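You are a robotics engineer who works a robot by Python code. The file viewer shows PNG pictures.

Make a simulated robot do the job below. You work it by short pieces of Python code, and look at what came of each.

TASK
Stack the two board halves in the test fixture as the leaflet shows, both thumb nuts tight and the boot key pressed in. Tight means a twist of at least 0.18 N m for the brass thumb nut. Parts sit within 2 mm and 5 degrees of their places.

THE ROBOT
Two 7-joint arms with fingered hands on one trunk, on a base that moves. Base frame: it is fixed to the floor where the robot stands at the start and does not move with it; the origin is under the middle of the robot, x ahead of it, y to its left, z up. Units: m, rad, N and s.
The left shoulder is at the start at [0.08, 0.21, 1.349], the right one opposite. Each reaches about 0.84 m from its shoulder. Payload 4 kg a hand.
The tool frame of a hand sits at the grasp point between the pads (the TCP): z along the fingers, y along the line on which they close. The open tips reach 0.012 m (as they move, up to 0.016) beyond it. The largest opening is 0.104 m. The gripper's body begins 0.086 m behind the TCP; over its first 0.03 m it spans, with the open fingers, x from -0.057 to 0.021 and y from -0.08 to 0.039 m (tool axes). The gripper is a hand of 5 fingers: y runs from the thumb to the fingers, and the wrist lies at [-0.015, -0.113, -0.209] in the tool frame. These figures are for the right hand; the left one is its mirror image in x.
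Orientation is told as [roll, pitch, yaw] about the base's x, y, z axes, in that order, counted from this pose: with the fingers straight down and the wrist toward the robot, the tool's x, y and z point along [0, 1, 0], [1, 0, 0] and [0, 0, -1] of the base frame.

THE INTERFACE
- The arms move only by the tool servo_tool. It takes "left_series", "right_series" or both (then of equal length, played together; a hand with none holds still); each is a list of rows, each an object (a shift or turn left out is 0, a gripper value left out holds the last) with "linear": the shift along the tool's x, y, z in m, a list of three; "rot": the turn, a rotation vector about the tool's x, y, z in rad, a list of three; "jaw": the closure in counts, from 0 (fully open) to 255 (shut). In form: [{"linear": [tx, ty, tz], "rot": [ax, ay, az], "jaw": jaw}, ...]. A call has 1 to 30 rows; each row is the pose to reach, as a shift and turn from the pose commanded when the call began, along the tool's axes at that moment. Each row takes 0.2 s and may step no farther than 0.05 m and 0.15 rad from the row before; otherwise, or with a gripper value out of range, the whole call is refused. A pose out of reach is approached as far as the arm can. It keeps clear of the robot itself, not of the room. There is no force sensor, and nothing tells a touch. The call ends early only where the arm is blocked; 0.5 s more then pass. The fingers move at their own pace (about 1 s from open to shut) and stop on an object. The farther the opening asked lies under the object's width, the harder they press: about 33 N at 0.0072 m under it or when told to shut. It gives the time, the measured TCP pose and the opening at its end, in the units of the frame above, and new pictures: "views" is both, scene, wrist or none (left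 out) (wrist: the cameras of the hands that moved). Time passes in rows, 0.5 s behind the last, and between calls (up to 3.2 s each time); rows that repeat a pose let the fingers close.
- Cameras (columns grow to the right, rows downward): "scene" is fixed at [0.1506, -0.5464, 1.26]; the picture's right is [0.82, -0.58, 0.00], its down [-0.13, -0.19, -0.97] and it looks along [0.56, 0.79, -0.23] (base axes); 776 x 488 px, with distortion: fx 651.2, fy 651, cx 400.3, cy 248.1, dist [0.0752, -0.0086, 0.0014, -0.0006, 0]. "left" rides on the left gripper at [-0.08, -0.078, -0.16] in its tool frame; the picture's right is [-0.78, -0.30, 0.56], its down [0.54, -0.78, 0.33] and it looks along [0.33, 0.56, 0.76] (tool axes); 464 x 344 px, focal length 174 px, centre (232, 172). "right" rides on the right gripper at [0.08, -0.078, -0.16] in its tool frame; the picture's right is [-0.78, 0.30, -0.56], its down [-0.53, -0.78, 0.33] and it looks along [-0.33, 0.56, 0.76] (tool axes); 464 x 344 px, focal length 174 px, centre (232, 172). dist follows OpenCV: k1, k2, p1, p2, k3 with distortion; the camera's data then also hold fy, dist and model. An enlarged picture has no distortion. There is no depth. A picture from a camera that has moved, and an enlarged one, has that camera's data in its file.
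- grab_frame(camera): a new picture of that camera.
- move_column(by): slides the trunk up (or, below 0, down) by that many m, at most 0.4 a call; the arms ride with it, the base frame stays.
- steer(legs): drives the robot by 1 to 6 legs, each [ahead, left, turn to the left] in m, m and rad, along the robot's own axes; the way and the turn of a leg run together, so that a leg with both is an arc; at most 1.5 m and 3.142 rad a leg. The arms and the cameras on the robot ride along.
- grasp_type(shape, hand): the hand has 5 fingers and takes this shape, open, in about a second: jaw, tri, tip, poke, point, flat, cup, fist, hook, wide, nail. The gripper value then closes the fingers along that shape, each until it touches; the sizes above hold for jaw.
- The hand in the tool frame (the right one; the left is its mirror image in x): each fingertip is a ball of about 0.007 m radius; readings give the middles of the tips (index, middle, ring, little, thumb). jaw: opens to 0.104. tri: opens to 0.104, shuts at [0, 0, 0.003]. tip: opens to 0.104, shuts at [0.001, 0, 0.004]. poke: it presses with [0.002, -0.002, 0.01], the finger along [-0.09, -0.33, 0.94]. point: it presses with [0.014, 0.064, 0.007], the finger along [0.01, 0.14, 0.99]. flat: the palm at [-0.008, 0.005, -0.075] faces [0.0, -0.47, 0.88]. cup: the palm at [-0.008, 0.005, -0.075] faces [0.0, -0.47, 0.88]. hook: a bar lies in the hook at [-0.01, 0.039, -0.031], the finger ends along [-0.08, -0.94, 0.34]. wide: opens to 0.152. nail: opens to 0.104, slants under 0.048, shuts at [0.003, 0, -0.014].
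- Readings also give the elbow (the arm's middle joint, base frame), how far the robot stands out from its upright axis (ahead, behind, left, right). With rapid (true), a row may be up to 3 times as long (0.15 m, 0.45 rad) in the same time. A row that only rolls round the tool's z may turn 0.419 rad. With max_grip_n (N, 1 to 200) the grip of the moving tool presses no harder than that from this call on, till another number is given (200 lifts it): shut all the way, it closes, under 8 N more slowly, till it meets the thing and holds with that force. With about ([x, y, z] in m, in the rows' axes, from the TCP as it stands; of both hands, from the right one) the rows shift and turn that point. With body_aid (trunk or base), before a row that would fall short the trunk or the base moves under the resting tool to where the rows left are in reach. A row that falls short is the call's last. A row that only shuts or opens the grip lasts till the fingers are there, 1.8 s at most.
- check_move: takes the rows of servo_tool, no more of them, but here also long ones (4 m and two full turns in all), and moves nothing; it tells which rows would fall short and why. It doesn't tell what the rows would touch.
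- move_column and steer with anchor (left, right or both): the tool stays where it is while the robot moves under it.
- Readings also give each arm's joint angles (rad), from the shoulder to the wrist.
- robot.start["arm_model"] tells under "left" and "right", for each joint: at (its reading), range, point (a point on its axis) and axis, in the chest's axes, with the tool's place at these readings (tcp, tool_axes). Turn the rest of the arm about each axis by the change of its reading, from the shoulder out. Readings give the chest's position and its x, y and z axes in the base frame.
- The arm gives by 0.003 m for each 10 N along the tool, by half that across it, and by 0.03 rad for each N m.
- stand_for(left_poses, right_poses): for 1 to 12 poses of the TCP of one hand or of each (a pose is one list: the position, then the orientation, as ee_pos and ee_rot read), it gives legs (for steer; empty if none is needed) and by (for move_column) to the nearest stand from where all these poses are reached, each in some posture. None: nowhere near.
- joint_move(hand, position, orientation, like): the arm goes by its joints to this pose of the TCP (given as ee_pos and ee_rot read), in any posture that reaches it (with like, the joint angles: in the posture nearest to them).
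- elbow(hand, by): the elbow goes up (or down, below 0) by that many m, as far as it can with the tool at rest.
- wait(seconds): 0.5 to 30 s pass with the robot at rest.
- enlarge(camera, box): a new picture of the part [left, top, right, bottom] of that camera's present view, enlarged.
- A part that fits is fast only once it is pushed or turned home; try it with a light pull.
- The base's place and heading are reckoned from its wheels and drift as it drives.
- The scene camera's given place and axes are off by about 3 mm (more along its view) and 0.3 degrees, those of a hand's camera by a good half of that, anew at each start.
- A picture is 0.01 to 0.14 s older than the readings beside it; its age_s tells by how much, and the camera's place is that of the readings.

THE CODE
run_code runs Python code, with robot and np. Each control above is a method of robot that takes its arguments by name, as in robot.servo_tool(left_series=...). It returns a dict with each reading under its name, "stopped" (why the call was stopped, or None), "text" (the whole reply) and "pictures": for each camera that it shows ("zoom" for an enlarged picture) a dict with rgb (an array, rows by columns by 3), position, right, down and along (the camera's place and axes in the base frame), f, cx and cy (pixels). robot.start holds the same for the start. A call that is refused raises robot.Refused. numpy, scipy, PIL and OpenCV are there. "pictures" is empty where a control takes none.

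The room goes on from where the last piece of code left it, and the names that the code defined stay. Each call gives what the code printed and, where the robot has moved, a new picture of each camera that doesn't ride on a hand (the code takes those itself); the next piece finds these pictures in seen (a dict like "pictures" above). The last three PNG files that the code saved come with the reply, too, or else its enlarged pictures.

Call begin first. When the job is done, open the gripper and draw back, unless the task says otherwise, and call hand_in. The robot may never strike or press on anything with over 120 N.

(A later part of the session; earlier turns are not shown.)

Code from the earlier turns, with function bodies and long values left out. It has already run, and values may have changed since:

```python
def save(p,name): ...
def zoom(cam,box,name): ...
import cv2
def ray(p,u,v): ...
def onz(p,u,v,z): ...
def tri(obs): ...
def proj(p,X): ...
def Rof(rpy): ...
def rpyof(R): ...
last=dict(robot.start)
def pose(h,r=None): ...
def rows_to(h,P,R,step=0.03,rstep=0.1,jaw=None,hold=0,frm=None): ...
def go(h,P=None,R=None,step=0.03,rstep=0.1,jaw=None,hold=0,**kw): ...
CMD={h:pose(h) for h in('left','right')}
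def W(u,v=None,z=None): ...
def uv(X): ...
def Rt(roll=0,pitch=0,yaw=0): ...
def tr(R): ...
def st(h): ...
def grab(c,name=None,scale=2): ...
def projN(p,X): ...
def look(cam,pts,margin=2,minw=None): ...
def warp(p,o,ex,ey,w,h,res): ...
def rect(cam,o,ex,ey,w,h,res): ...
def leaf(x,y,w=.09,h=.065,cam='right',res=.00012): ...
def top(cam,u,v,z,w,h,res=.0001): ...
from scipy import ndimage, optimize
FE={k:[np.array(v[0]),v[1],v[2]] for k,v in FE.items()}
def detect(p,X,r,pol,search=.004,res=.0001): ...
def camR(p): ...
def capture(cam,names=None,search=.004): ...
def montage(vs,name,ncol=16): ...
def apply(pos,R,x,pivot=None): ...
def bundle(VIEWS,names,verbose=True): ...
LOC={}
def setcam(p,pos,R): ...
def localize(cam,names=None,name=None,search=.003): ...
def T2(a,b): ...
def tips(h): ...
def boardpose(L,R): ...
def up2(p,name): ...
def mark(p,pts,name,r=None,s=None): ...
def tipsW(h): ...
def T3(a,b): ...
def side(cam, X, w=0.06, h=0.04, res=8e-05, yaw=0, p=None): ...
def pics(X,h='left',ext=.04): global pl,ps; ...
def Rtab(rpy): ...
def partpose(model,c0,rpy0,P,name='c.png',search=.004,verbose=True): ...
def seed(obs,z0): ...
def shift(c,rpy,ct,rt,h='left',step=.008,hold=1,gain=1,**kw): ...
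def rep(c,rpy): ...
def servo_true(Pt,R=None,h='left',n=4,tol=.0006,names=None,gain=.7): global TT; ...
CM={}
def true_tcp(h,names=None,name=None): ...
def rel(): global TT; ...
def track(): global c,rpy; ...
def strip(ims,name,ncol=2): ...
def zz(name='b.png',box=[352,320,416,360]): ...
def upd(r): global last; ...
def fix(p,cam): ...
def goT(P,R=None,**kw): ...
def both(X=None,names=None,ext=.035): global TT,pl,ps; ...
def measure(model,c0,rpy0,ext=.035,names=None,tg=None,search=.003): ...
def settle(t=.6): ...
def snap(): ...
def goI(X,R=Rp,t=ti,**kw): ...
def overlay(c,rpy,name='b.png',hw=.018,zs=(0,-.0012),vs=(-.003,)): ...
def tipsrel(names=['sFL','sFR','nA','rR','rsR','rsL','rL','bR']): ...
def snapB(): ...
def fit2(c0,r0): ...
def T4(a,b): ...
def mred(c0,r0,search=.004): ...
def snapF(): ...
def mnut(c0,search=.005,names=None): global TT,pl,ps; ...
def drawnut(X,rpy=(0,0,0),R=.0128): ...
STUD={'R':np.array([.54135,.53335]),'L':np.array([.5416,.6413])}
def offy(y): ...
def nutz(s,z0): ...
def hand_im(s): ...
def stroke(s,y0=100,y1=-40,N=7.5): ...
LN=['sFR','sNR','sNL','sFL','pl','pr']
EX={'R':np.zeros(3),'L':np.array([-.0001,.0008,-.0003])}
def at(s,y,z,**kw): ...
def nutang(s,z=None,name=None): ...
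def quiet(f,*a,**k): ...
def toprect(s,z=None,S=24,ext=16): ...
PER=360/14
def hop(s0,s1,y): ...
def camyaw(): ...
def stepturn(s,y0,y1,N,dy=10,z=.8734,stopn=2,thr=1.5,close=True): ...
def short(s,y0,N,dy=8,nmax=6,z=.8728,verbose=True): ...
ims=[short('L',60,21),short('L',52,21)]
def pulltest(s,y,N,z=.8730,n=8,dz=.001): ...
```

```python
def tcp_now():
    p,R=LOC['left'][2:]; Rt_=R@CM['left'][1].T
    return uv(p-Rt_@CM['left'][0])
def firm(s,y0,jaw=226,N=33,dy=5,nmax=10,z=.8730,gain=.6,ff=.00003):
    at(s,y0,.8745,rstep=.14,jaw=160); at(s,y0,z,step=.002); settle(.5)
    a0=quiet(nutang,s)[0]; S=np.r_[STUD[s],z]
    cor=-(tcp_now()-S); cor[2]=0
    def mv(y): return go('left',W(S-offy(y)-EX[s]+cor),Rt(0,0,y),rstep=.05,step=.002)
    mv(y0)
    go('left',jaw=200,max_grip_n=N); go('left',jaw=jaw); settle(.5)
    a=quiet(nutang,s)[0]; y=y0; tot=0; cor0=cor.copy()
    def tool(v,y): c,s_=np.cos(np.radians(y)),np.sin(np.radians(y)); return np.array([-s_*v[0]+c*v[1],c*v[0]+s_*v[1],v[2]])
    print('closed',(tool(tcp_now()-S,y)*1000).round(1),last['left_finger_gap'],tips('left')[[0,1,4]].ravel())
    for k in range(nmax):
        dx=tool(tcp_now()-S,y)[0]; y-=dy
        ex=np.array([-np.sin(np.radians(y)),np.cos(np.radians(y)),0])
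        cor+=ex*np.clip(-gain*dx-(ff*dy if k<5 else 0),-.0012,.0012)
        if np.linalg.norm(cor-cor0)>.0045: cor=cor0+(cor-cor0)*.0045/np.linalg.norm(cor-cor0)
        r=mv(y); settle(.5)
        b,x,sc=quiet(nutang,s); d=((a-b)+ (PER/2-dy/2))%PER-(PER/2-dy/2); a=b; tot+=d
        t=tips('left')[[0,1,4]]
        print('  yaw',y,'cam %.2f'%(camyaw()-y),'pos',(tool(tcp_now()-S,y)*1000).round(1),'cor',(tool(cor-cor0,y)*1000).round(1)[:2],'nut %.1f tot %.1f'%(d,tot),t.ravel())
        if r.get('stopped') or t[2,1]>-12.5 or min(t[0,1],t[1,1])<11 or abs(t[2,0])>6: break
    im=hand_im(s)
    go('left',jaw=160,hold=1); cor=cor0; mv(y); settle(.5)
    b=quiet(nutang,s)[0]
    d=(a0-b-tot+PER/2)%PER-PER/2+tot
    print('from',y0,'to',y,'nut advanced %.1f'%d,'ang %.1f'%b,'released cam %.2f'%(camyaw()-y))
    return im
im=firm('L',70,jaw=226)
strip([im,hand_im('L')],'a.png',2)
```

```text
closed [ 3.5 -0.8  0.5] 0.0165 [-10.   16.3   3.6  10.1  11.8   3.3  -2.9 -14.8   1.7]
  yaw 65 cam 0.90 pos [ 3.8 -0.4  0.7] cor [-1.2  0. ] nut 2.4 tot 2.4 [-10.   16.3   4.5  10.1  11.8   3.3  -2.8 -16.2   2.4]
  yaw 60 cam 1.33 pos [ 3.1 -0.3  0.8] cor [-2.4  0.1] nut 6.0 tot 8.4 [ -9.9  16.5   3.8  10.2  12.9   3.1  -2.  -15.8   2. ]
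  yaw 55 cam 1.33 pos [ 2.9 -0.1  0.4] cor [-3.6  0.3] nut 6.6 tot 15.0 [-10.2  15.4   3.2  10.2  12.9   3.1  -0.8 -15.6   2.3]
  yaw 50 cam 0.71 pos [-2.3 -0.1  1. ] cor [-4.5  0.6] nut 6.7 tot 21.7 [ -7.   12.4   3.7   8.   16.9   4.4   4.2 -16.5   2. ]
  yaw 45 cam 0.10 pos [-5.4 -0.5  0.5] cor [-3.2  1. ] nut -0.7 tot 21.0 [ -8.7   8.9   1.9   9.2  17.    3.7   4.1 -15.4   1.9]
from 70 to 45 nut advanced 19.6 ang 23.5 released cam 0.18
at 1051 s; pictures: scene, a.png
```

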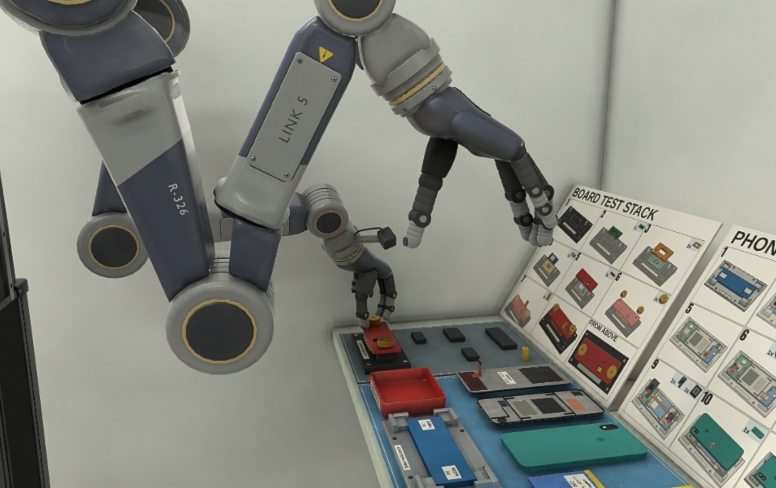

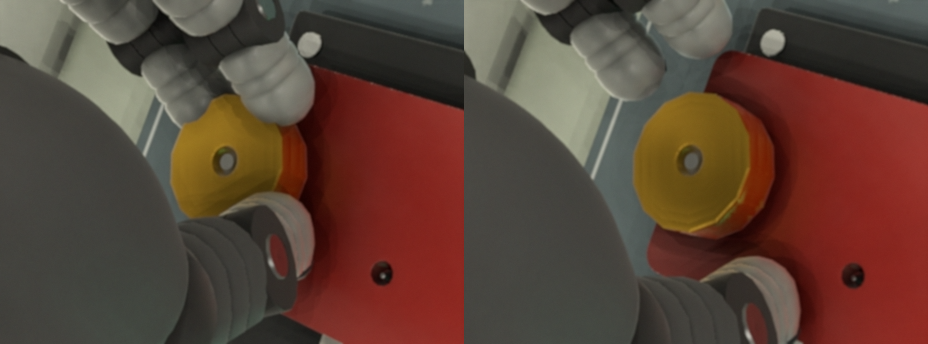

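```python
FL=[]
def tool(v,y): c,s_=np.cos(np.radians(y)),np.sin(np.radians(y)); return np.array([-s_*v[0]+c*v[1],c*v[0]+s_*v[1],v[2]])
def firm(s,y0,jaw=226,N=33,dy=5,nmax=8,z=.8730,x0=.0005,cmax=.003,stall=3):
    at(s,y0,.8745,rstep=.14,jaw=160); at(s,y0,z,step=.002); settle(.5)
    a0=quiet(nutang,s)[0]; S=np.r_[STUD[s],z]
    cor0=-(tcp_now()-S); cor0[2]=0
    def mv(y,cx):
        ex=np.array([-np.sin(np.radians(y)),np.cos(np.radians(y)),0])
        return go('left',W(S-offy(y)-EX[s]+cor0+ex*cx),Rt(0,0,y),rstep=.05,step=.002)
    mv(y0,x0)
    go('left',jaw=200,max_grip_n=N); go('left',jaw=jaw); settle(.5)
    a=quiet(nutang,s)[0]; y=y0; tot=0; cx=x0; n=0
    print('closed',(tool(tcp_now()-S,y)*1000).round(1),'cam %.2f'%(camyaw()-y),last['left_finger_gap'],tips('left')[[0,1,4]].ravel())
    FL.append((s,'closed',y,camyaw()-y,tool(tcp_now()-S,y)[0]-cx,0))
    for k in range(nmax):
        dx=tool(tcp_now()-S,y)[0]; y-=dy
        cx=np.clip(cx+np.clip(-1.0*(dx-.0022),-.0012,.0012),-cmax,.001)
        r=mv(y,cx); settle(.5)
        b,x,sc=quiet(nutang,s); d=((a-b)+ (PER/2-dy/2))%PER-(PER/2-dy/2); a=b; tot+=d
        t=tips('left')[[0,1,4]]; pos=tool(tcp_now()-S,y)
        FL.append((s,'turn',y,camyaw()-y,pos[0]-cx,d))
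        print('  yaw',y,'cam %.2f'%(camyaw()-y),'pos',(pos*1000).round(1),'cx %.1f'%(cx*1000),'nut %.1f tot %.1f'%(d,tot),t.ravel())
        n=n+1 if d<1 else 0
        if r.get('stopped') or t[2,1]>-13 or min(t[0,1],t[1,1])<10.5 or abs(t[2,0])>6 or pos[0]<-.002 or n>=stall: break
    im=hand_im(s)
    go('left',jaw=160,hold=1); mv(y,0); settle(.5)
    b=quiet(nutang,s)[0]
    d=(a0-b-tot+PER/2)%PER-PER/2+tot
    FL.append((s,'open',y,camyaw()-y,tool(tcp_now()-S,y)[0],0))
    print('from',y0,'to',y,'nut advanced %.1f'%d,'ang %.1f'%b,'released cam %.2f'%(camyaw()-y))
    return im,d
im,d=firm('L',70)
strip([im,hand_im('L')],'a.png',2)
```

```text
closed [ 0.4 -1.1  0.1] cam -0.16 0.017 [ -8.8  15.    2.9  10.3  15.5   2.3  -0.3 -14.3   1.3]
  yaw 65 cam 0.10 pos [ 1.1 -0.9  0.2] cx 1.0 nut 0.6 tot 0.6 [-10.4  14.5   3.    9.6  13.5   2.8  -2.2 -14.9   2.2]
  yaw 60 cam 0.27 pos [ 1.4 -0.5  0.4] cx 1.0 nut 1.4 tot 2.0 [ -8.5  15.1   2.9   9.6  13.5   2.8  -1.6 -15.2   1.6]
  yaw 55 cam 0.45 pos [ 2.2 -0.6  0.1] cx 1.0 nut -0.3 tot 1.7 [ -8.9  15.1   2.6  10.6  14.2   3.1  -3.1 -15.    2.9]
  yaw 50 cam 0.93 pos [ 2.1 -0.8 -0.1] cx 1.0 nut 0.4 tot 2.1 [ -8.3  15.9   2.5  11.1  13.3   2.3  -2.  -15.1   2.1]
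  yaw 45 cam 0.74 pos [-1.4  0.   0.7] cx 1.0 nut 2.1 tot 4.1 [ -7.4  12.8   3.1   7.4  16.2   3.2   1.7 -16.    2.3]
  yaw 40 cam 0.47 pos [-2.4  0.   0.4] cx 1.0 nut -0.4 tot 3.8 [ -9.3  13.7   2.1   7.2  16.7   3.1   0.5 -16.    1.9]
from 70 to 40 nut advanced 1.8 ang 22.1 released cam 0.20
at 1067 s; pictures: scene, a.png
```

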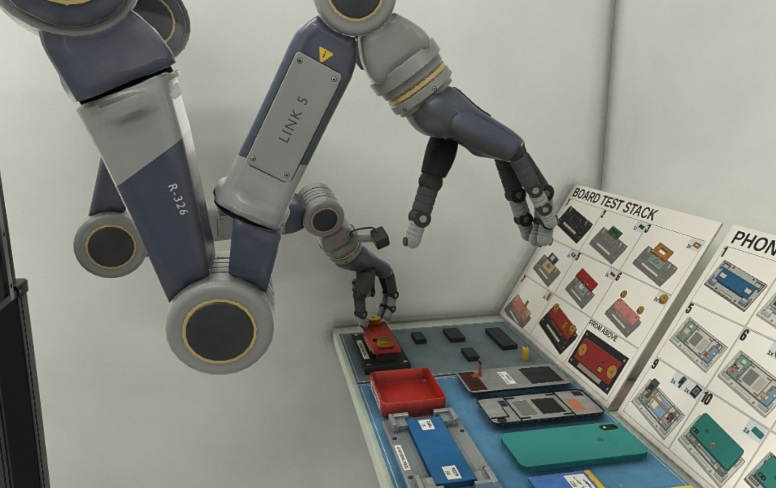

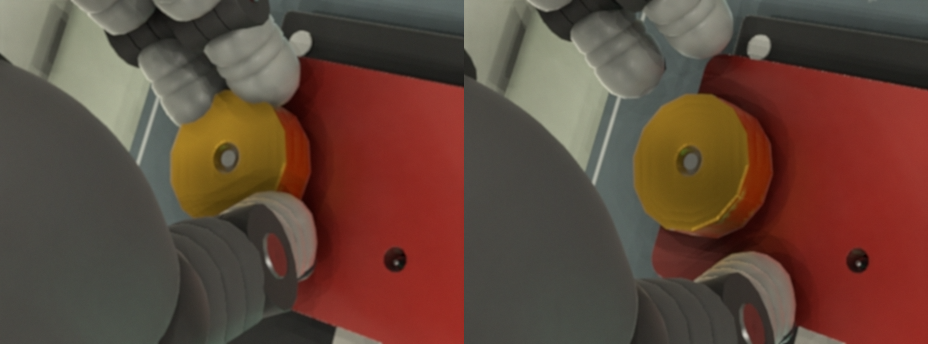

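```python
hop('L','R',70)
im,d=firm('R',70,nmax=8)
strip([im,hand_im('R')],'a.png',2)
```

```text
closed [-0.2 -0.8  0.4] cam -0.28 0.0157 [ -9.8  13.1   3.8   9.5  15.9   4.1   0.6 -16.2   2.4]
  yaw 65 cam -0.00 pos [ 0.3 -0.8  0.4] cx 1.0 nut 0.3 tot 0.3 [ -9.1  14.6   3.7   9.5  15.9   4.1  -0.1 -15.5   1.6]
  yaw 60 cam 0.01 pos [ 0.3 -0.3  0.8] cx 1.0 nut 0.4 tot 0.7 [ -9.1  14.6   3.7   9.6  14.5   2.6  -0.2 -15.6   2.7]
  yaw 55 cam 0.20 pos [ 1.  -0.2  0.8] cx 1.0 nut -0.1 tot 0.6 [ -8.7  14.    3.7   8.9  14.7   2.7  -1.7 -15.9   2.4]
from 70 to 55 nut advanced 0.2 ang 8.3 released cam 0.17
at 1083 s; pictures: scene, a.png
```

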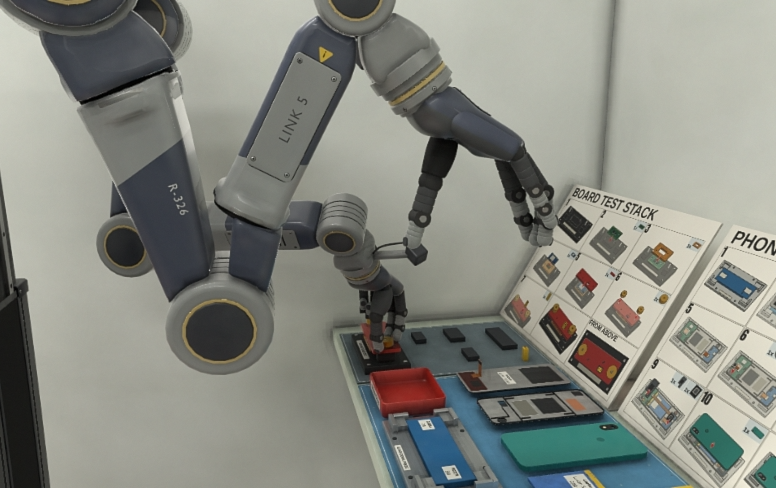

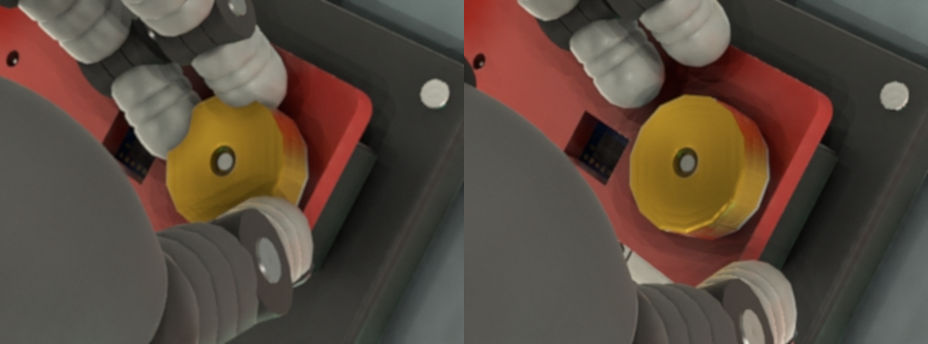

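```python
im,d=firm('R',70,nmax=16,stall=7)
strip([im,hand_im('R')],'a.png',2)
```

```text
closed [-0.6 -0.4  0.8] cam -0.22 0.0147 [ -8.7  12.7   3.6  10.5  16.1   3.    0.8 -16.3   1.9]
  yaw 65 cam -0.21 pos [0.3 0.3 0.8] cx 1.0 nut 1.0 tot 1.0 [ -8.7  12.7   3.6   8.5  14.9   2.4  -1.  -17.5   3.5]
  yaw 60 cam 0.11 pos [1.  0.4 0.8] cx 1.0 nut -0.7 tot 0.3 [ -9.8  12.8   4.7   9.1  13.9   3.6  -1.7 -17.7   3.2]
  yaw 55 cam 0.20 pos [0.9 0.3 0.9] cx 1.0 nut -0.9 tot -0.6 [ -9.4  12.3   3.8  10.6  14.2   3.2  -2.9 -16.1   3.1]
  yaw 50 cam 0.05 pos [1.9 0.7 0.9] cx 1.0 nut 1.4 tot 0.9 [ -8.5  14.1   4.    8.2  14.2   2.8  -1.8 -17.1   2.4]
  yaw 45 cam 0.42 pos [2.  0.6 0.6] cx 1.0 nut -0.7 tot 0.2 [ -8.7  14.7   3.5   9.6  12.4   3.7  -1.1 -16.8   2.1]
  yaw 40 cam 0.47 pos [2.2 0.8 0.3] cx 1.0 nut 6.0 tot 6.2 [ -8.7  13.7   3.5   8.9  13.8   3.   -1.1 -16.8   2.1]
  yaw 35 cam 0.57 pos [2.2 1.1 0.4] cx 1.0 nut 4.2 tot 10.4 [ -6.9  14.1   4.5   8.1  13.7   2.8   0.2 -17.2   2.8]
  yaw 30 cam 0.32 pos [-0.7  1.   0.9] cx 1.0 nut 0.3 tot 10.7 [ -7.9  13.5   3.3   7.1  15.1   3.4   0.5 -17.    3.7]
  yaw 25 cam 0.38 pos [-0.2  1.1  0.8] cx 1.0 nut 0.5 tot 11.2 [ -7.9  13.5   3.3   7.2  14.9   2.7  -0.5 -17.1   3.1]
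  yaw 20 cam 0.59 pos [0.1 1.4 0.6] cx 1.0 nut -0.0 tot 11.2 [ -7.9  13.5   3.3   7.9  15.3   3.1  -1.8 -17.2   2.7]
  yaw 15 cam 0.68 pos [0.1 1.2 0.8] cx 1.0 nut 1.7 tot 12.9 [ -7.9  13.5   3.3   7.9  15.3   3.1  -1.8 -17.2   2.7]
  yaw 10 cam 0.79 pos [-0.5  1.3  0.9] cx 1.0 nut 4.3 tot 17.3 [ -8.1  13.7   4.3   7.9  15.3   3.1  -1.8 -17.2   2.7]
  yaw 5 cam 0.40 pos [-2.1  1.2  1. ] cx 1.0 nut 1.5 tot 18.8 [ -8.6  12.    3.1   7.8  15.3   2.8  -1.8 -17.2   2.7]
from 70 to 5 nut advanced 17.0 ang 16.9 released cam 0.02
at 1108 s; pictures: scene, a.png
```

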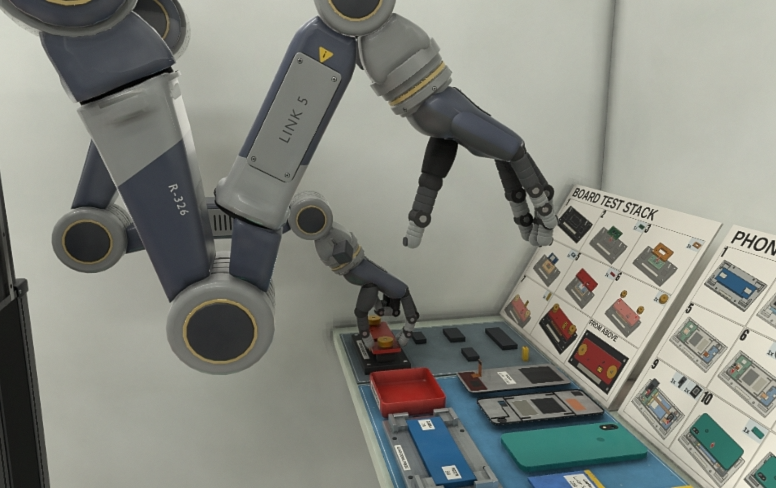

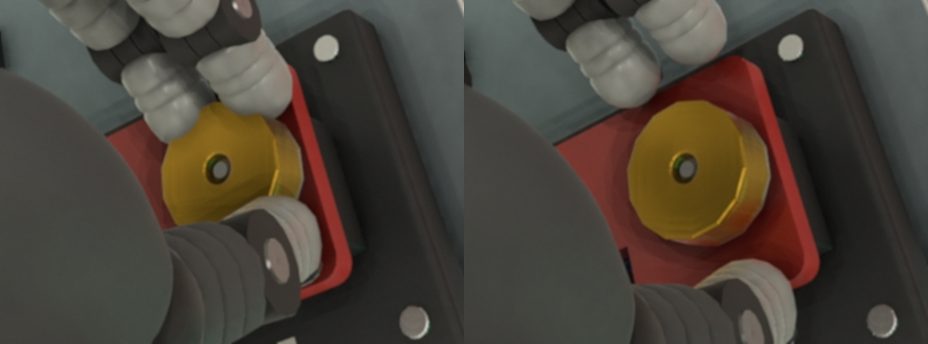

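```python
im,d=firm('R',60,nmax=10,stall=6,x0=.003,cmax=.0033)
strip([im,hand_im('R')],'a.png',2)
```

```text
closed [ 8.3 -1.9 -0.6] cam 0.14 0.0146 [ -9.9  19.2   4.4  10.2   7.1   1.   -0.3 -13.6   1.7]
  yaw 55 cam 0.44 pos [ 8.  -1.4  0.2] cx 1.0 nut 2.6 tot 2.6 [ -9.   17.8   4.2   9.    7.5   1.2  -1.3 -14.6   1.9]
from 60 to 55 nut advanced 0.0 ang 16.7 released cam 0.03
at 1118 s; pictures: scene, a.png
```

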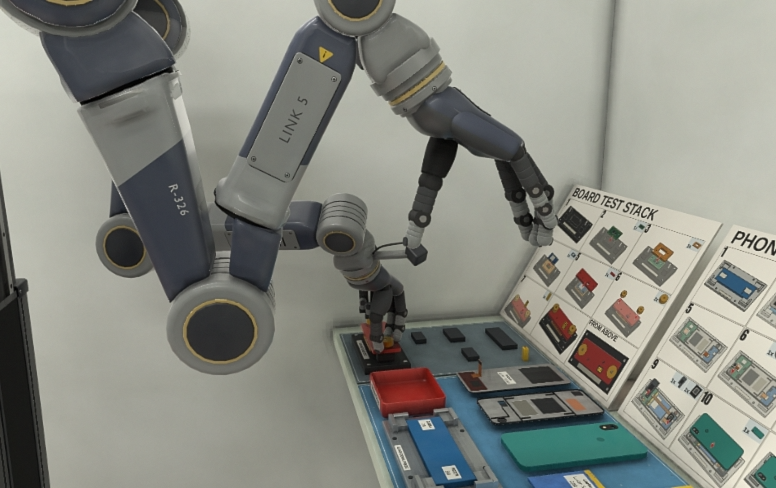

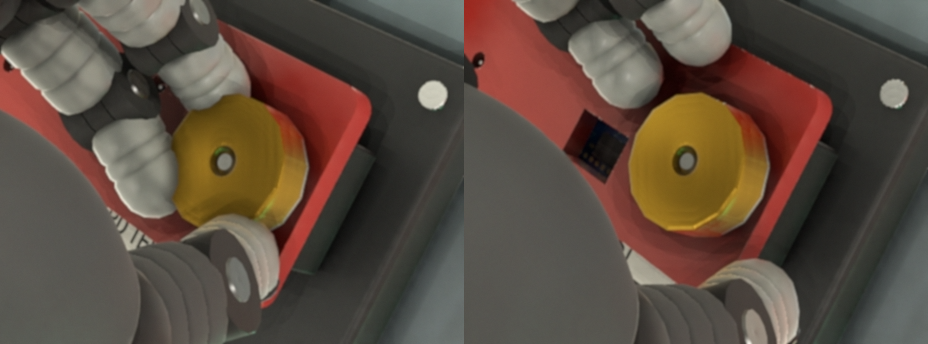

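```python
im,d=firm('R',60,nmax=12,stall=7,x0=.0013,cmax=.0033)
strip([im,hand_im('R')],'a.png',2)
```

```text
closed [ 1.8 -0.9  0.1] cam -0.23 0.0158 [ -9.1  15.7   4.2   9.8  15.7   3.3   1.4 -16.1   2.5]
  yaw 55 cam -0.09 pos [ 2.  -0.6  0.1] cx 1.0 nut -0.6 tot -0.6 [ -7.7  16.4   4.1   9.8  15.7   3.3   0.2 -16.4   3. ]
  yaw 50 cam 0.31 pos [ 2.6 -0.4 -0.2] cx 1.0 nut -0.6 tot -1.2 [ -7.7  16.4   4.1  10.2  14.    3.1  -1.1 -16.2   3.5]
  yaw 45 cam 0.33 pos [ 2.5 -0.  -0.5] cx 0.6 nut 2.0 tot 0.8 [ -7.7  16.4   4.1  10.2  13.1   2.3  -1.1 -16.2   3.5]
  yaw 40 cam 0.18 pos [ 2.1 -0.5 -0.3] cx 0.2 nut 1.6 tot 2.4 [ -9.6  14.4   5.    8.8  13.9   3.1  -0.3 -16.3   3.8]
  yaw 35 cam 0.53 pos [ 2.3 -0.5 -0.3] cx 0.4 nut -0.4 tot 2.1 [-10.7  14.8   4.8  10.3  14.    2.9  -0.9 -15.5   3.5]
  yaw 30 cam 0.67 pos [ 2.2 -0.2 -0.3] cx 0.2 nut -1.6 tot 0.4 [ -9.4  14.    4.3   9.8  14.4   3.3  -0.9 -15.5   3.5]
  yaw 25 cam 0.81 pos [ 3.  -0.  -0.2] cx 0.3 nut 2.6 tot 3.1 [ -9.   14.7   3.6   8.5  14.    2.3  -0.9 -15.5   3.5]
  yaw 20 cam 0.71 pos [ 2.6 -0.4 -0.1] cx -0.5 nut 4.2 tot 7.3 [ -9.4  15.8   2.3  10.2  14.6   2.8   0.6 -16.2   3.4]
  yaw 15 cam 1.01 pos [ 2.5 -0.1 -0.1] cx -0.9 nut 5.9 tot 13.1 [ -9.4  14.6   2.7   9.1  13.6   3.3   0.9 -15.6   2.8]
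  yaw 10 cam 0.35 pos [-1.   0.2  0.1] cx -1.1 nut 2.1 tot 15.2 [ -7.1  14.5   2.8   8.8  16.3   3.8   1.6 -16.7   3.3]
  yaw 5 cam 0.34 pos [ 0.1  0.1 -0. ] cx 0.1 nut 0.2 tot 15.4 [ -7.   13.4   3.2   7.1  16.7   4.    0.2 -16.7   3.8]
  yaw 0 cam 0.35 pos [ 0.6 -0.2  0.2] cx 1.0 nut 0.0 tot 15.4 [ -9.7  15.1   3.2   7.9  15.4   2.3  -1.3 -16.    4.3]
from 60 to 0 nut advanced 14.6 ang 2.4 released cam 0.01
at 1142 s; pictures: scene, a.png
```

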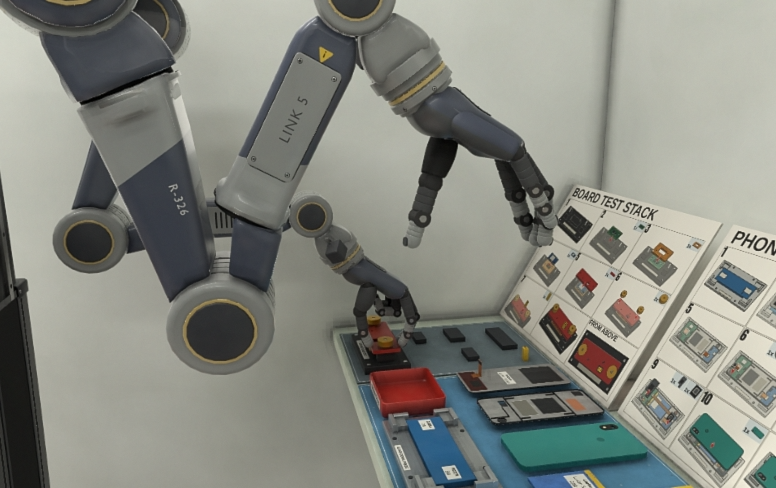

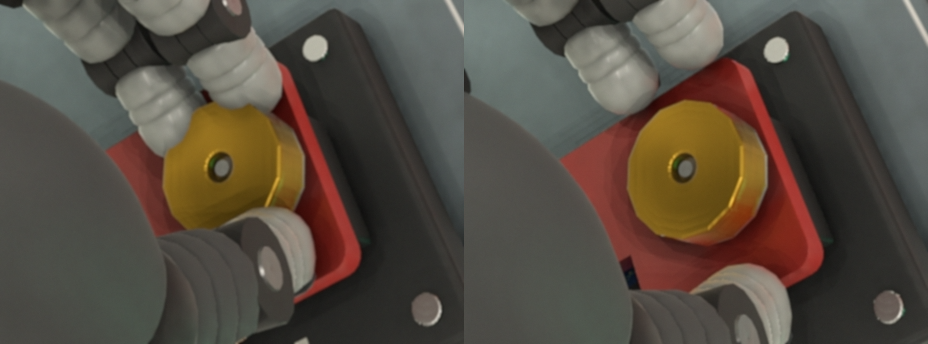

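```python
im,d=firm('R',60,nmax=12,stall=8,x0=.0013,cmax=.0033)
strip([im,hand_im('R')],'a.png',2)
for s,k,y,cy,lat,dd in FL:
    if k=='turn' and dd>2.5: print(s,y,'T est %.2f'%(np.radians(cy-.07*lat*1000-.12)/.03),'step %.1f'%dd)
```

```text
closed [ 1.3 -0.3  0.4] cam -0.14 0.0164 [ -8.1  14.6   2.9   8.4  15.7   3.9  -1.3 -16.1   1.8]
  yaw 55 cam 0.06 pos [ 0.9 -0.9  0.1] cx 1.0 nut -0.0 tot -0.0 [ -9.1  14.5   3.3  10.9  14.9   2.6  -1.9 -14.8   2.3]
  yaw 50 cam 0.09 pos [ 0.5 -0.7  0.2] cx 1.0 nut -1.1 tot -1.1 [ -9.1  14.5   3.3  10.9  14.9   2.6  -1.9 -14.8   2.3]
  yaw 45 cam 0.41 pos [ 0.3 -0.5  0.2] cx 1.0 nut 1.6 tot 0.4 [ -8.1  15.4   3.4   9.   15.6   3.7  -1.9 -14.8   2.3]
  yaw 40 cam 0.48 pos [-1.8 -0.5  0.2] cx 1.0 nut -0.1 tot 0.4 [ -9.8  13.    1.7   9.   15.6   3.7  -1.  -15.    2.8]
  yaw 35 cam 0.40 pos [-2.5 -0.8  1. ] cx 1.0 nut -0.3 tot 0.1 [ -8.2  11.4   3.    9.8  17.3   3.4  -1.  -15.    2.8]
from 60 to 35 nut advanced 0.9 ang 1.8 released cam 0.00
R 40 T est 0.16 step 6.0
R 35 T est 0.21 step 4.2
R 10 T est 0.45 step 4.3
R 55 T est -0.10 step 2.6
R 25 T est 0.29 step 2.6
R 20 T est 0.22 step 4.2
R 15 T est 0.38 step 5.9
at 1158 s; pictures: scene, a.png
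```

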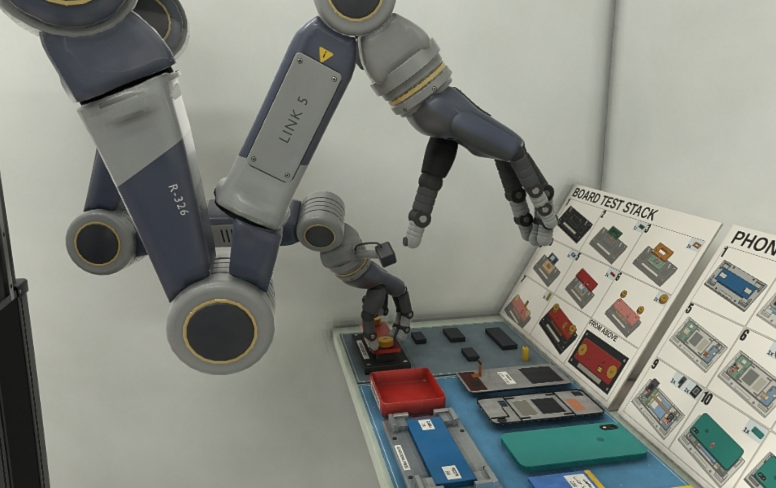

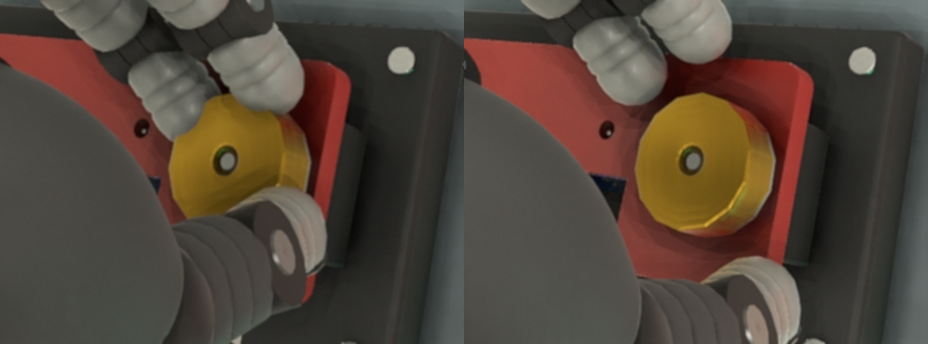

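```python
im,d=firm('R',66,nmax=13,stall=8,x0=.0019,cmax=.0033)
strip([im,hand_im('R')],'a.png',2)
```

```text
closed [ 2.3 -1.   0.2] cam -0.11 0.0163 [-10.1  15.2   2.9  11.2  14.6   3.2  -1.5 -14.2   1.8]
  yaw 61 cam 0.26 pos [ 2.6 -0.5  0.2] cx 1.0 nut -0.7 tot -0.7 [ -8.2  15.1   2.8  11.2  14.6   3.2  -2.4 -14.8   2.3]
  yaw 56 cam 0.69 pos [ 2.5 -0.4  0.5] cx 0.6 nut 1.8 tot 1.1 [ -8.   16.2   2.6  10.6  13.2   3.1  -1.9 -15.9   2.3]
  yaw 51 cam 0.84 pos [ 2.8 -0.6  0.6] cx 0.3 nut -0.5 tot 0.6 [ -7.7  16.3   4.4  10.6  13.2   3.1  -2.9 -16.3   3.1]
  yaw 46 cam 0.73 pos [ 2.7 -0.4  0.4] cx -0.4 nut 6.8 tot 7.4 [ -8.5  16.2   4.9  10.6  13.2   3.1  -0.7 -16.3   1.8]
  yaw 41 cam 1.26 pos [ 2.2 -0.4  0.1] cx -0.8 nut 8.5 tot 15.9 [ -8.4  14.8   3.2  10.1  14.2   2.9   1.5 -15.8   2.3]
  yaw 36 cam 0.41 pos [2.  6.3 1. ] cx -0.8 nut 3.3 tot 19.2 [-8.5  9.3  2.4  7.3 10.2  2.9 10.5  5.9 -6. ]
from 66 to 36 nut advanced 18.7 ang 8.9 released cam 0.03
at 1174 s; pictures: scene, a.png
```

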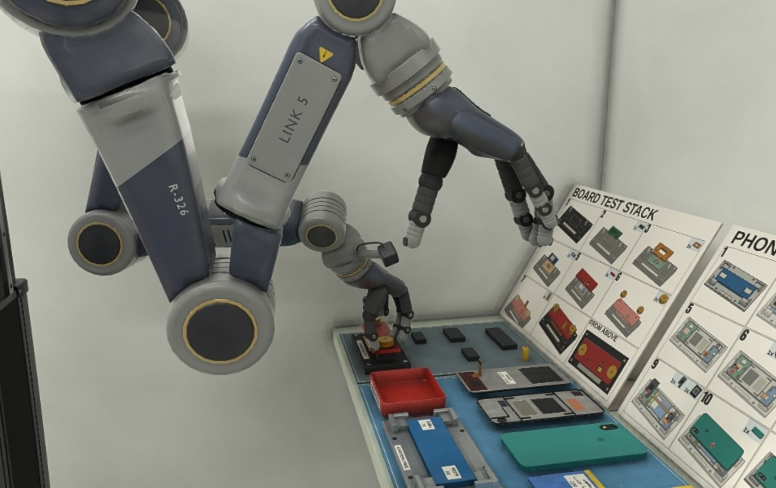

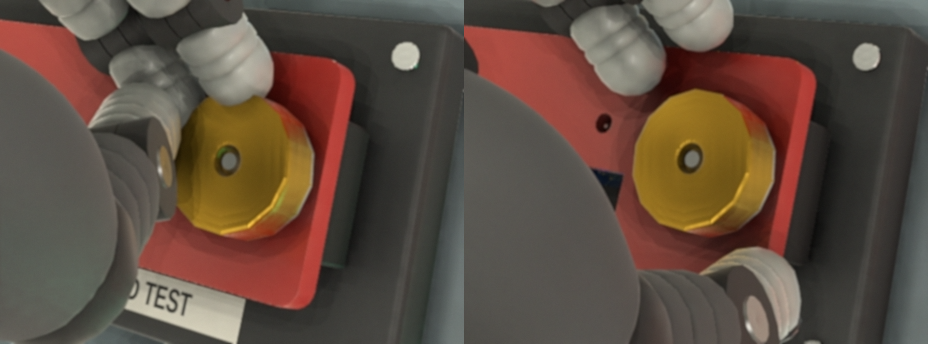

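```python
hop('R','L',66)
im,d=firm('L',66,nmax=11,stall=8,x0=.0019,cmax=.0033)
strip([im,hand_im('L')],'a.png',2)
```

```text
closed [ 1.7 -1.4  1.6] cam -0.33 0.0158 [ -9.7  15.5   4.5  10.9  15.6   3.   -0.3 -15.    2.3]
  yaw 61 cam -0.06 pos [ 1.7 -1.1  1.4] cx 1.0 nut 0.2 tot 0.2 [ -9.4  14.7   4.1   9.6  14.4   2.9  -0.3 -15.    1.7]
  yaw 56 cam 0.35 pos [ 2.2 -1.2  1.3] cx 1.0 nut 0.9 tot 1.1 [ -9.5  15.9   3.6  11.   15.    2.4  -2.1 -15.2   2. ]
  yaw 51 cam 0.46 pos [ 2.8 -1.5  1.3] cx 1.0 nut -0.2 tot 0.9 [-10.4  16.    4.5  11.   15.    2.4  -3.2 -14.2   2.2]
  yaw 46 cam 1.03 pos [ 4.2 -1.3  1.1] cx 0.4 nut -0.3 tot 0.6 [ -8.3  17.5   4.1  10.4  14.    1.9  -3.7 -15.    2.2]
  yaw 41 cam 0.19 pos [4.3 6.1 2.2] cx -0.8 nut -0.5 tot 0.1 [-9.1 11.6  2.9  8.2 11.1  3.1  9.8  6.7 -4.5]
from 66 to 41 nut advanced 0.5 ang 21.9 released cam -0.01
at 1192 s; pictures: scene, a.png
```

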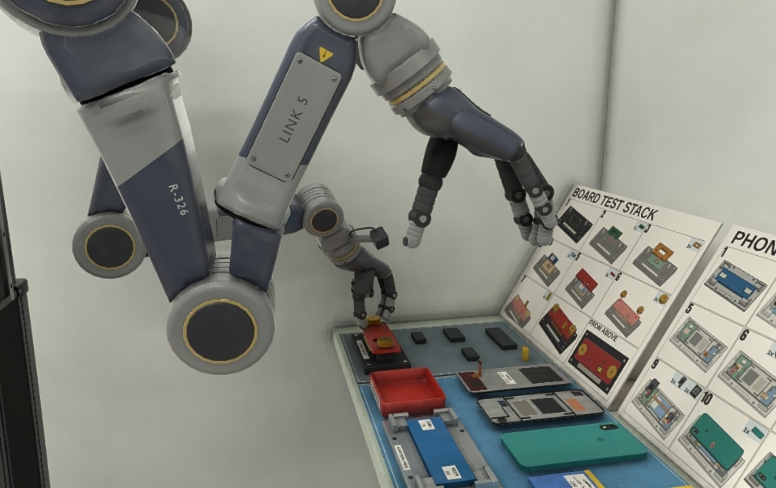

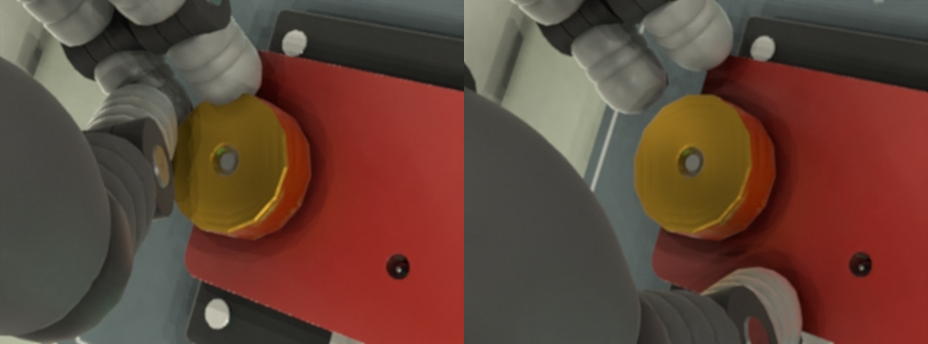

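```python
at('L',41,.90,step=.008)
WIN=np.array([.5314,.5653])
def cam_over(uvp,yaw,z):
    R=Rt(0,0,yaw); d=R@CM['left'][0]; du=uv(W([0,0,0])+d)
    return np.array([uvp[0]-du[0],uvp[1]-du[1],z])
P=cam_over(WIN,-10,.895); print(P)
go('left',W([P[0],P[1]-.01,.91]),Rt(0,0,10),step=.02,rstep=.1)
P=cam_over(WIN,10,.885); print(P)
go('left',W(P),Rt(0,0,10),step=.02,rstep=.1); settle()
print(last['stands out'])
def plan(c,z,ext=12,S=32,cam='left'):
    p=look(cam,[W([c[0]+a,c[1]+b,z]) for a in(-ext/1000,ext/1000) for b in(-ext/1000,ext/1000)],minw=50)
    n=int(2*ext*S)
    src=np.array([[-1,-1],[1,-1],[1,1],[-1,1]])*ext/1000
    dst=projN(p,np.array([W(np.r_[np.array(c[:2])+q,z]) for q in src]))-.5
    pix=np.c_[n/2-src[:,1]*1000*S,n/2-src[:,0]*1000*S]-.5
    Hm=cv2.getPerspectiveTransform(dst.astype(np.float32),pix.astype(np.float32))
    return cv2.warpPerspective(p['rgb'],Hm,(n,n),flags=cv2.INTER_CUBIC),p
def grid(im,S=32,step=2):
    im=im.copy(); n=im.shape[0]
    for k in range(-20,21,step):
        x=int(n/2+k*S)
        for a,b in(((x,0),(x,12 if k else 30)),((x,n-1),(x,n-13 if k else n-31)),((0,x),(12 if k else 30,x)),((n-1,x),(n-13 if k else n-31,x))): cv2.line(im,a,b,(0,255,0),1)
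    return im
def gam(im,g=.5): return (255*(im/255.)**g).astype(np.uint8)
localize('left',LN)
A,p=plan(WIN,.8533); strip([grid(gam(A)),grid(plan(WIN,.860)[0])],'a.png',2)
print(uv(p['position']))
up2(fix(grab('left'),'left'),'b.png')
```

```text
[0.6221 0.6314 0.895 ]
[0.594  0.6584 0.885 ]
[0.513, 0.27, 0.388, 0.287]
left loc n 4 shift uvz mm [0.39 0.44 0.12] rot mrad [ 0.3  0.8 -0.5] med err 0.07 {}
[0.5295 0.5636 1.0466]
at 1196 s; pictures: scene, a.png, b.png
```

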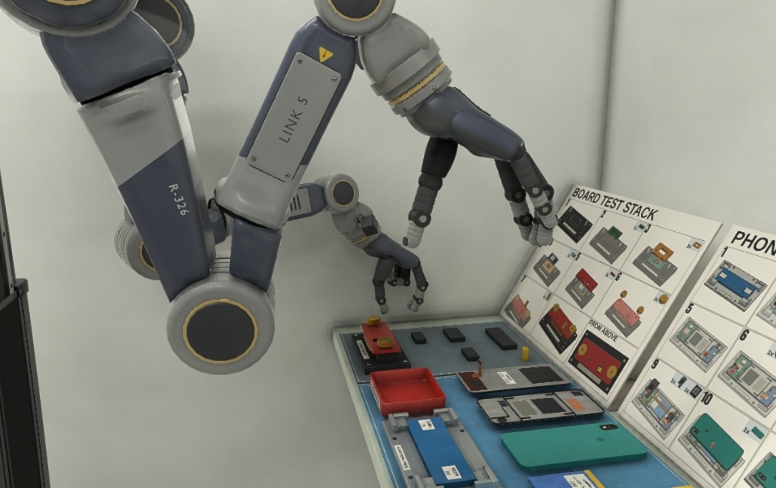

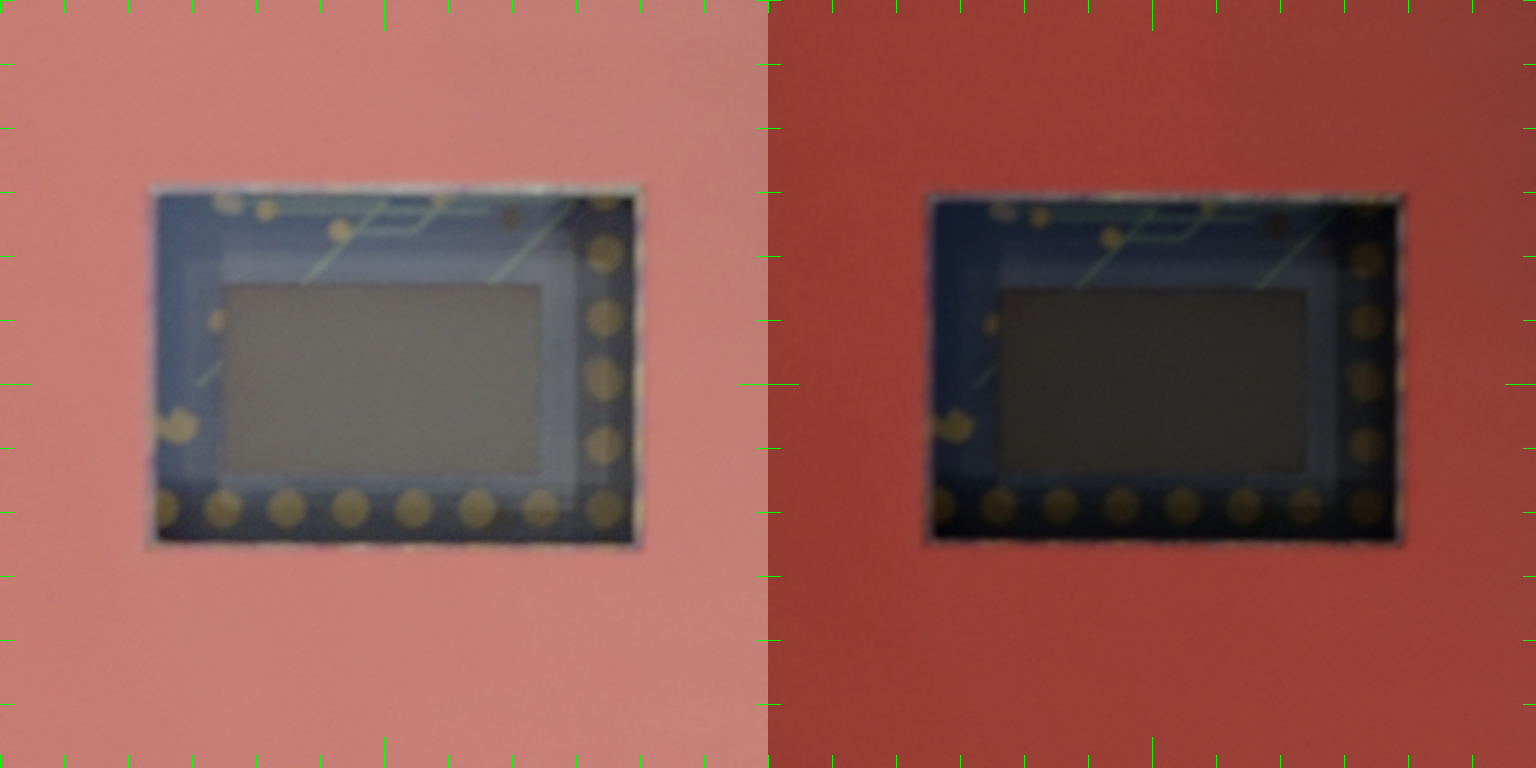

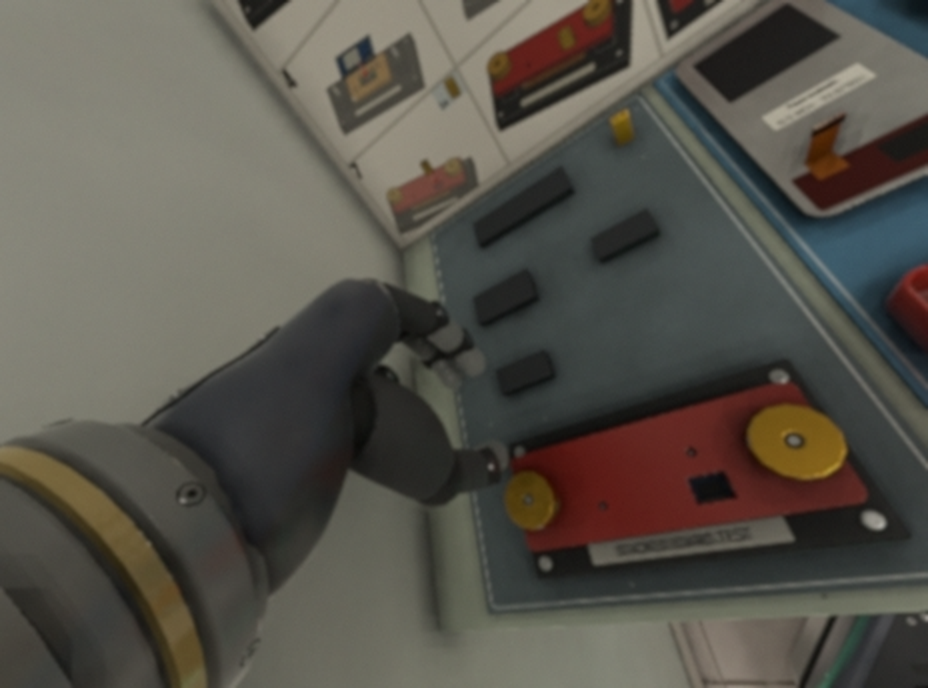

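```python
SOCK=np.array([.53155,.56535])
KEY=np.array([.7771,.5142,.845])
go('left',W([.62,.63,.91]),step=.015,jaw=190,max_grip_n=5)
go('left',W(np.r_[KEY[:2],.91]-offy(0)),Rt(0,0,-6),step=.025,rstep=.08)
go('left',W(np.r_[KEY[:2],.875]-offy(0)),step=.008); settle()
st('left'); print(tips('left'))
pl=look('left',[W(KEY+[0,0,-.01])],minw=60); up2(pl,'a.png')
ps=look('scene',[W(KEY+[0,0,.002])],minw=70); save(ps,'b.png')
up2(fix(grab('left'),'left'),'c.png')
print(FE['pl'],FE['nB'])
```

```text
left uvz [0.7738 0.5154 0.8772] rpy [-0.23 -0.17 -5.75] gap 0.027 elbow [0.359 0.56  1.085] q [0.082, 0.552, -0.157, 0.969, 0.127, -0.866, -0.068]
[[ -8.3  20.1   3.8]
 [  9.3  20.6   4. ]
 [ 24.3  -7.3 -55.6]
 [ 35.9  -8.9 -61.6]
 [ -0.4 -20.9   3.1]]
[array([0.533 , 0.6098, 0.8599]), 0.002, -1] [array([0.6305, 0.5242, 0.8356]), 0.0024, -1]
at 1202 s; pictures: scene, a.png, b.png, c.png
```

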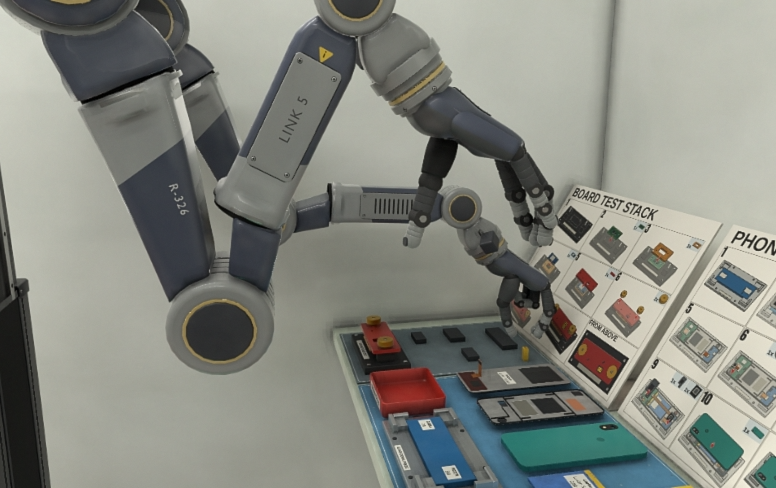

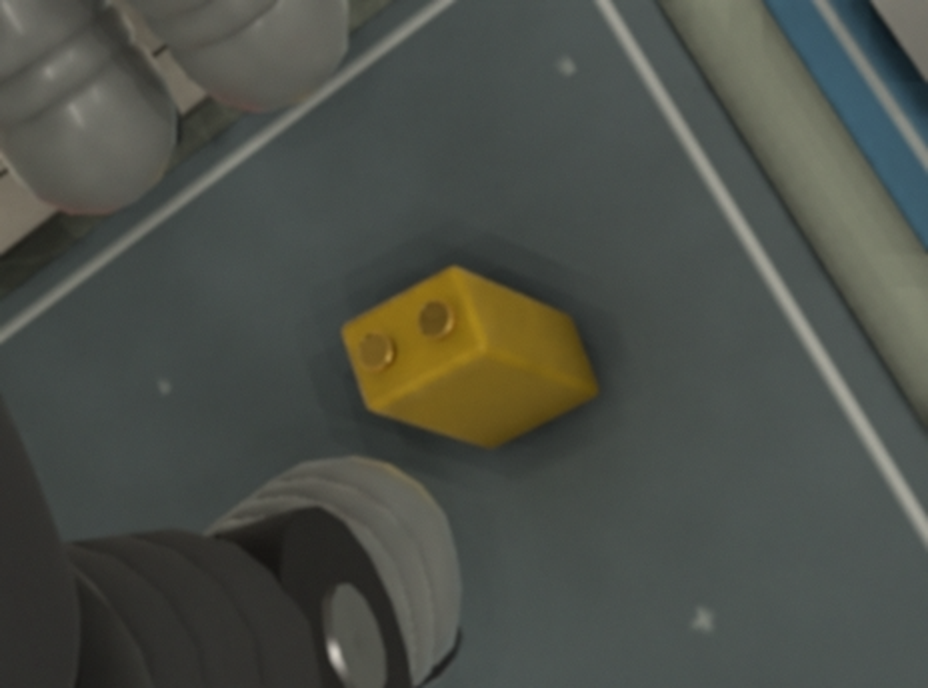

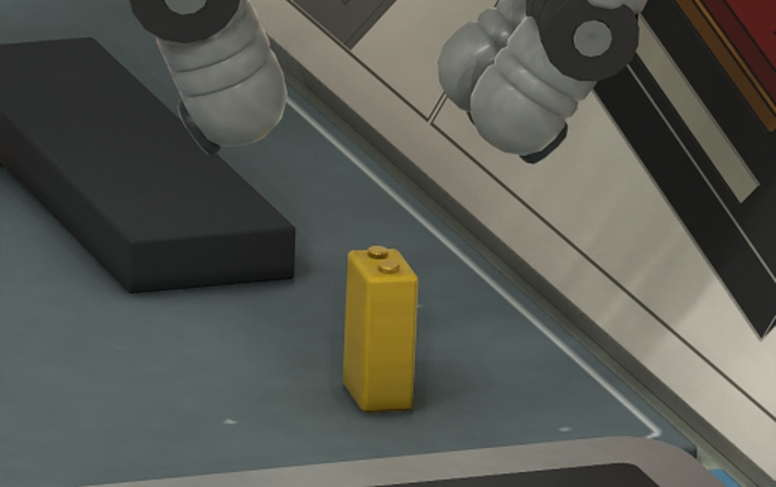

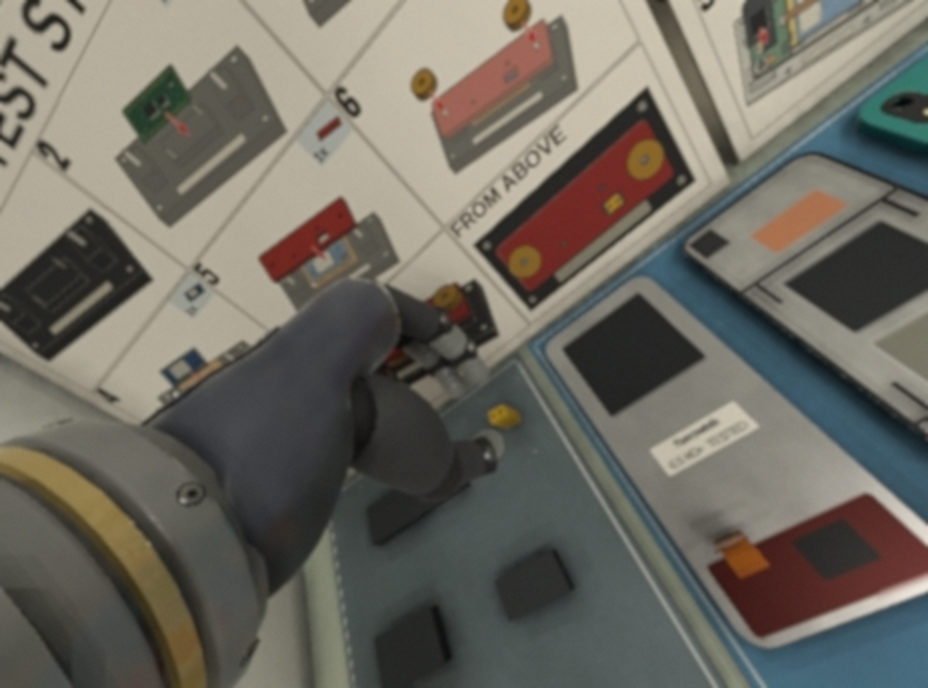

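```python
def keypts(c,rpy,dims):
    a,b,h=dims; Rm=Rtab(rpy)
    L={'TFL':(a/2,b/2,0),'TFR':(a/2,-b/2,0),'TNR':(-a/2,-b/2,0),'TNL':(-a/2,b/2,0),
       'BFL':(a/2,b/2,-h),'BFR':(a/2,-b/2,-h),'BNR':(-a/2,-b/2,-h),'BNL':(-a/2,b/2,-h),'dL':(0,.003,.0005),'dR':(0,-.003,.0005)}
    return {k:np.array(c)+Rm@np.array(v) for k,v in L.items()}
oh={'dL':(376,351),'dR':(435,318),'TFL':(341,328),'TFR':(455,264),'TNR':(486,348),'TNL':(367,409),'BNL':(492,448),'BNR':(600,393),'BFR':(573,318)}
os_={'dL':(378,251),'dR':(389,267),'TNL':(348,252),'TFL':(399,248),'TFR':(419,277),'TNR':(367,280),'BNL':(343,385),'BNR':(363,412),'BFR':(415,408)}
def res(x):
    K=keypts(x[:3]/1000,(0,0,x[3]),(x[4]/1000,x[5]/1000,(x[2]-823.4)/1000))
    r=[(projN(pl,W(K[k]-x[6:9]/1000))*2-np.array(v))/2 for k,v in oh.items()]+[(projN(ps,W(K[k]))-np.array(v))/1.5 for k,v in os_.items()]
    return np.r_[np.concatenate([np.ravel(q) for q in r]),x[6:9]/1.2]
s=optimize.least_squares(res,np.r_[777.1,514.2,845,-6,7,11,0,0,0]); print(s.x.round(2),np.abs(s.fun).max())
Rc=camR(pl); print('tcp',(uv(np.array(pl['position'])-Rc@CM['left'][1].T@CM['left'][0])*1000+s.x[6:9]).round(2),'cmd',uv(CMD['left'][0])*1000)
```

```text
[776.46 512.59 845.08  -7.8    7.55  11.43   0.44  -1.99  -0.78] 1.8931508115490772
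tcp [774.57 513.94 875.97] cmd [776.6 516.3 874.2]
at 1202 s; pictures: none, as the robot has not moved
```

```python
KEY=s.x[:3]/1000; KY=s.x[3]
OK_=np.array([-.0020,-.0024,.0018])
go('left',W(np.r_[KEY[:2],.868]-OK_),Rt(0,0,KY),step=.003,jaw=208)
go('left',W(np.r_[KEY[:2],.8447]-OK_),step=.004); settle()
print(tips('left'),last['left_finger_gap'])
def keyview(c,name=True):
    global pl,ps
    pl=look('left',[W(c+[0,0,-.006])],minw=60); ps=look('scene',[W(c+[0,0,-.006])],minw=50)
    if name: up2(pl,'a.png'); save(ps,'b.png')
keyview(KEY)
```

```text
[[ -8.4  15.6   4.1]
 [  8.7  17.    4.7]
 [ 25.3  -6.6 -56. ]
 [ 35.4  -7.7 -61.7]
 [ -0.3 -18.5   3.7]] 0.0184
at 1205 s; pictures: scene, a.png, b.png
```

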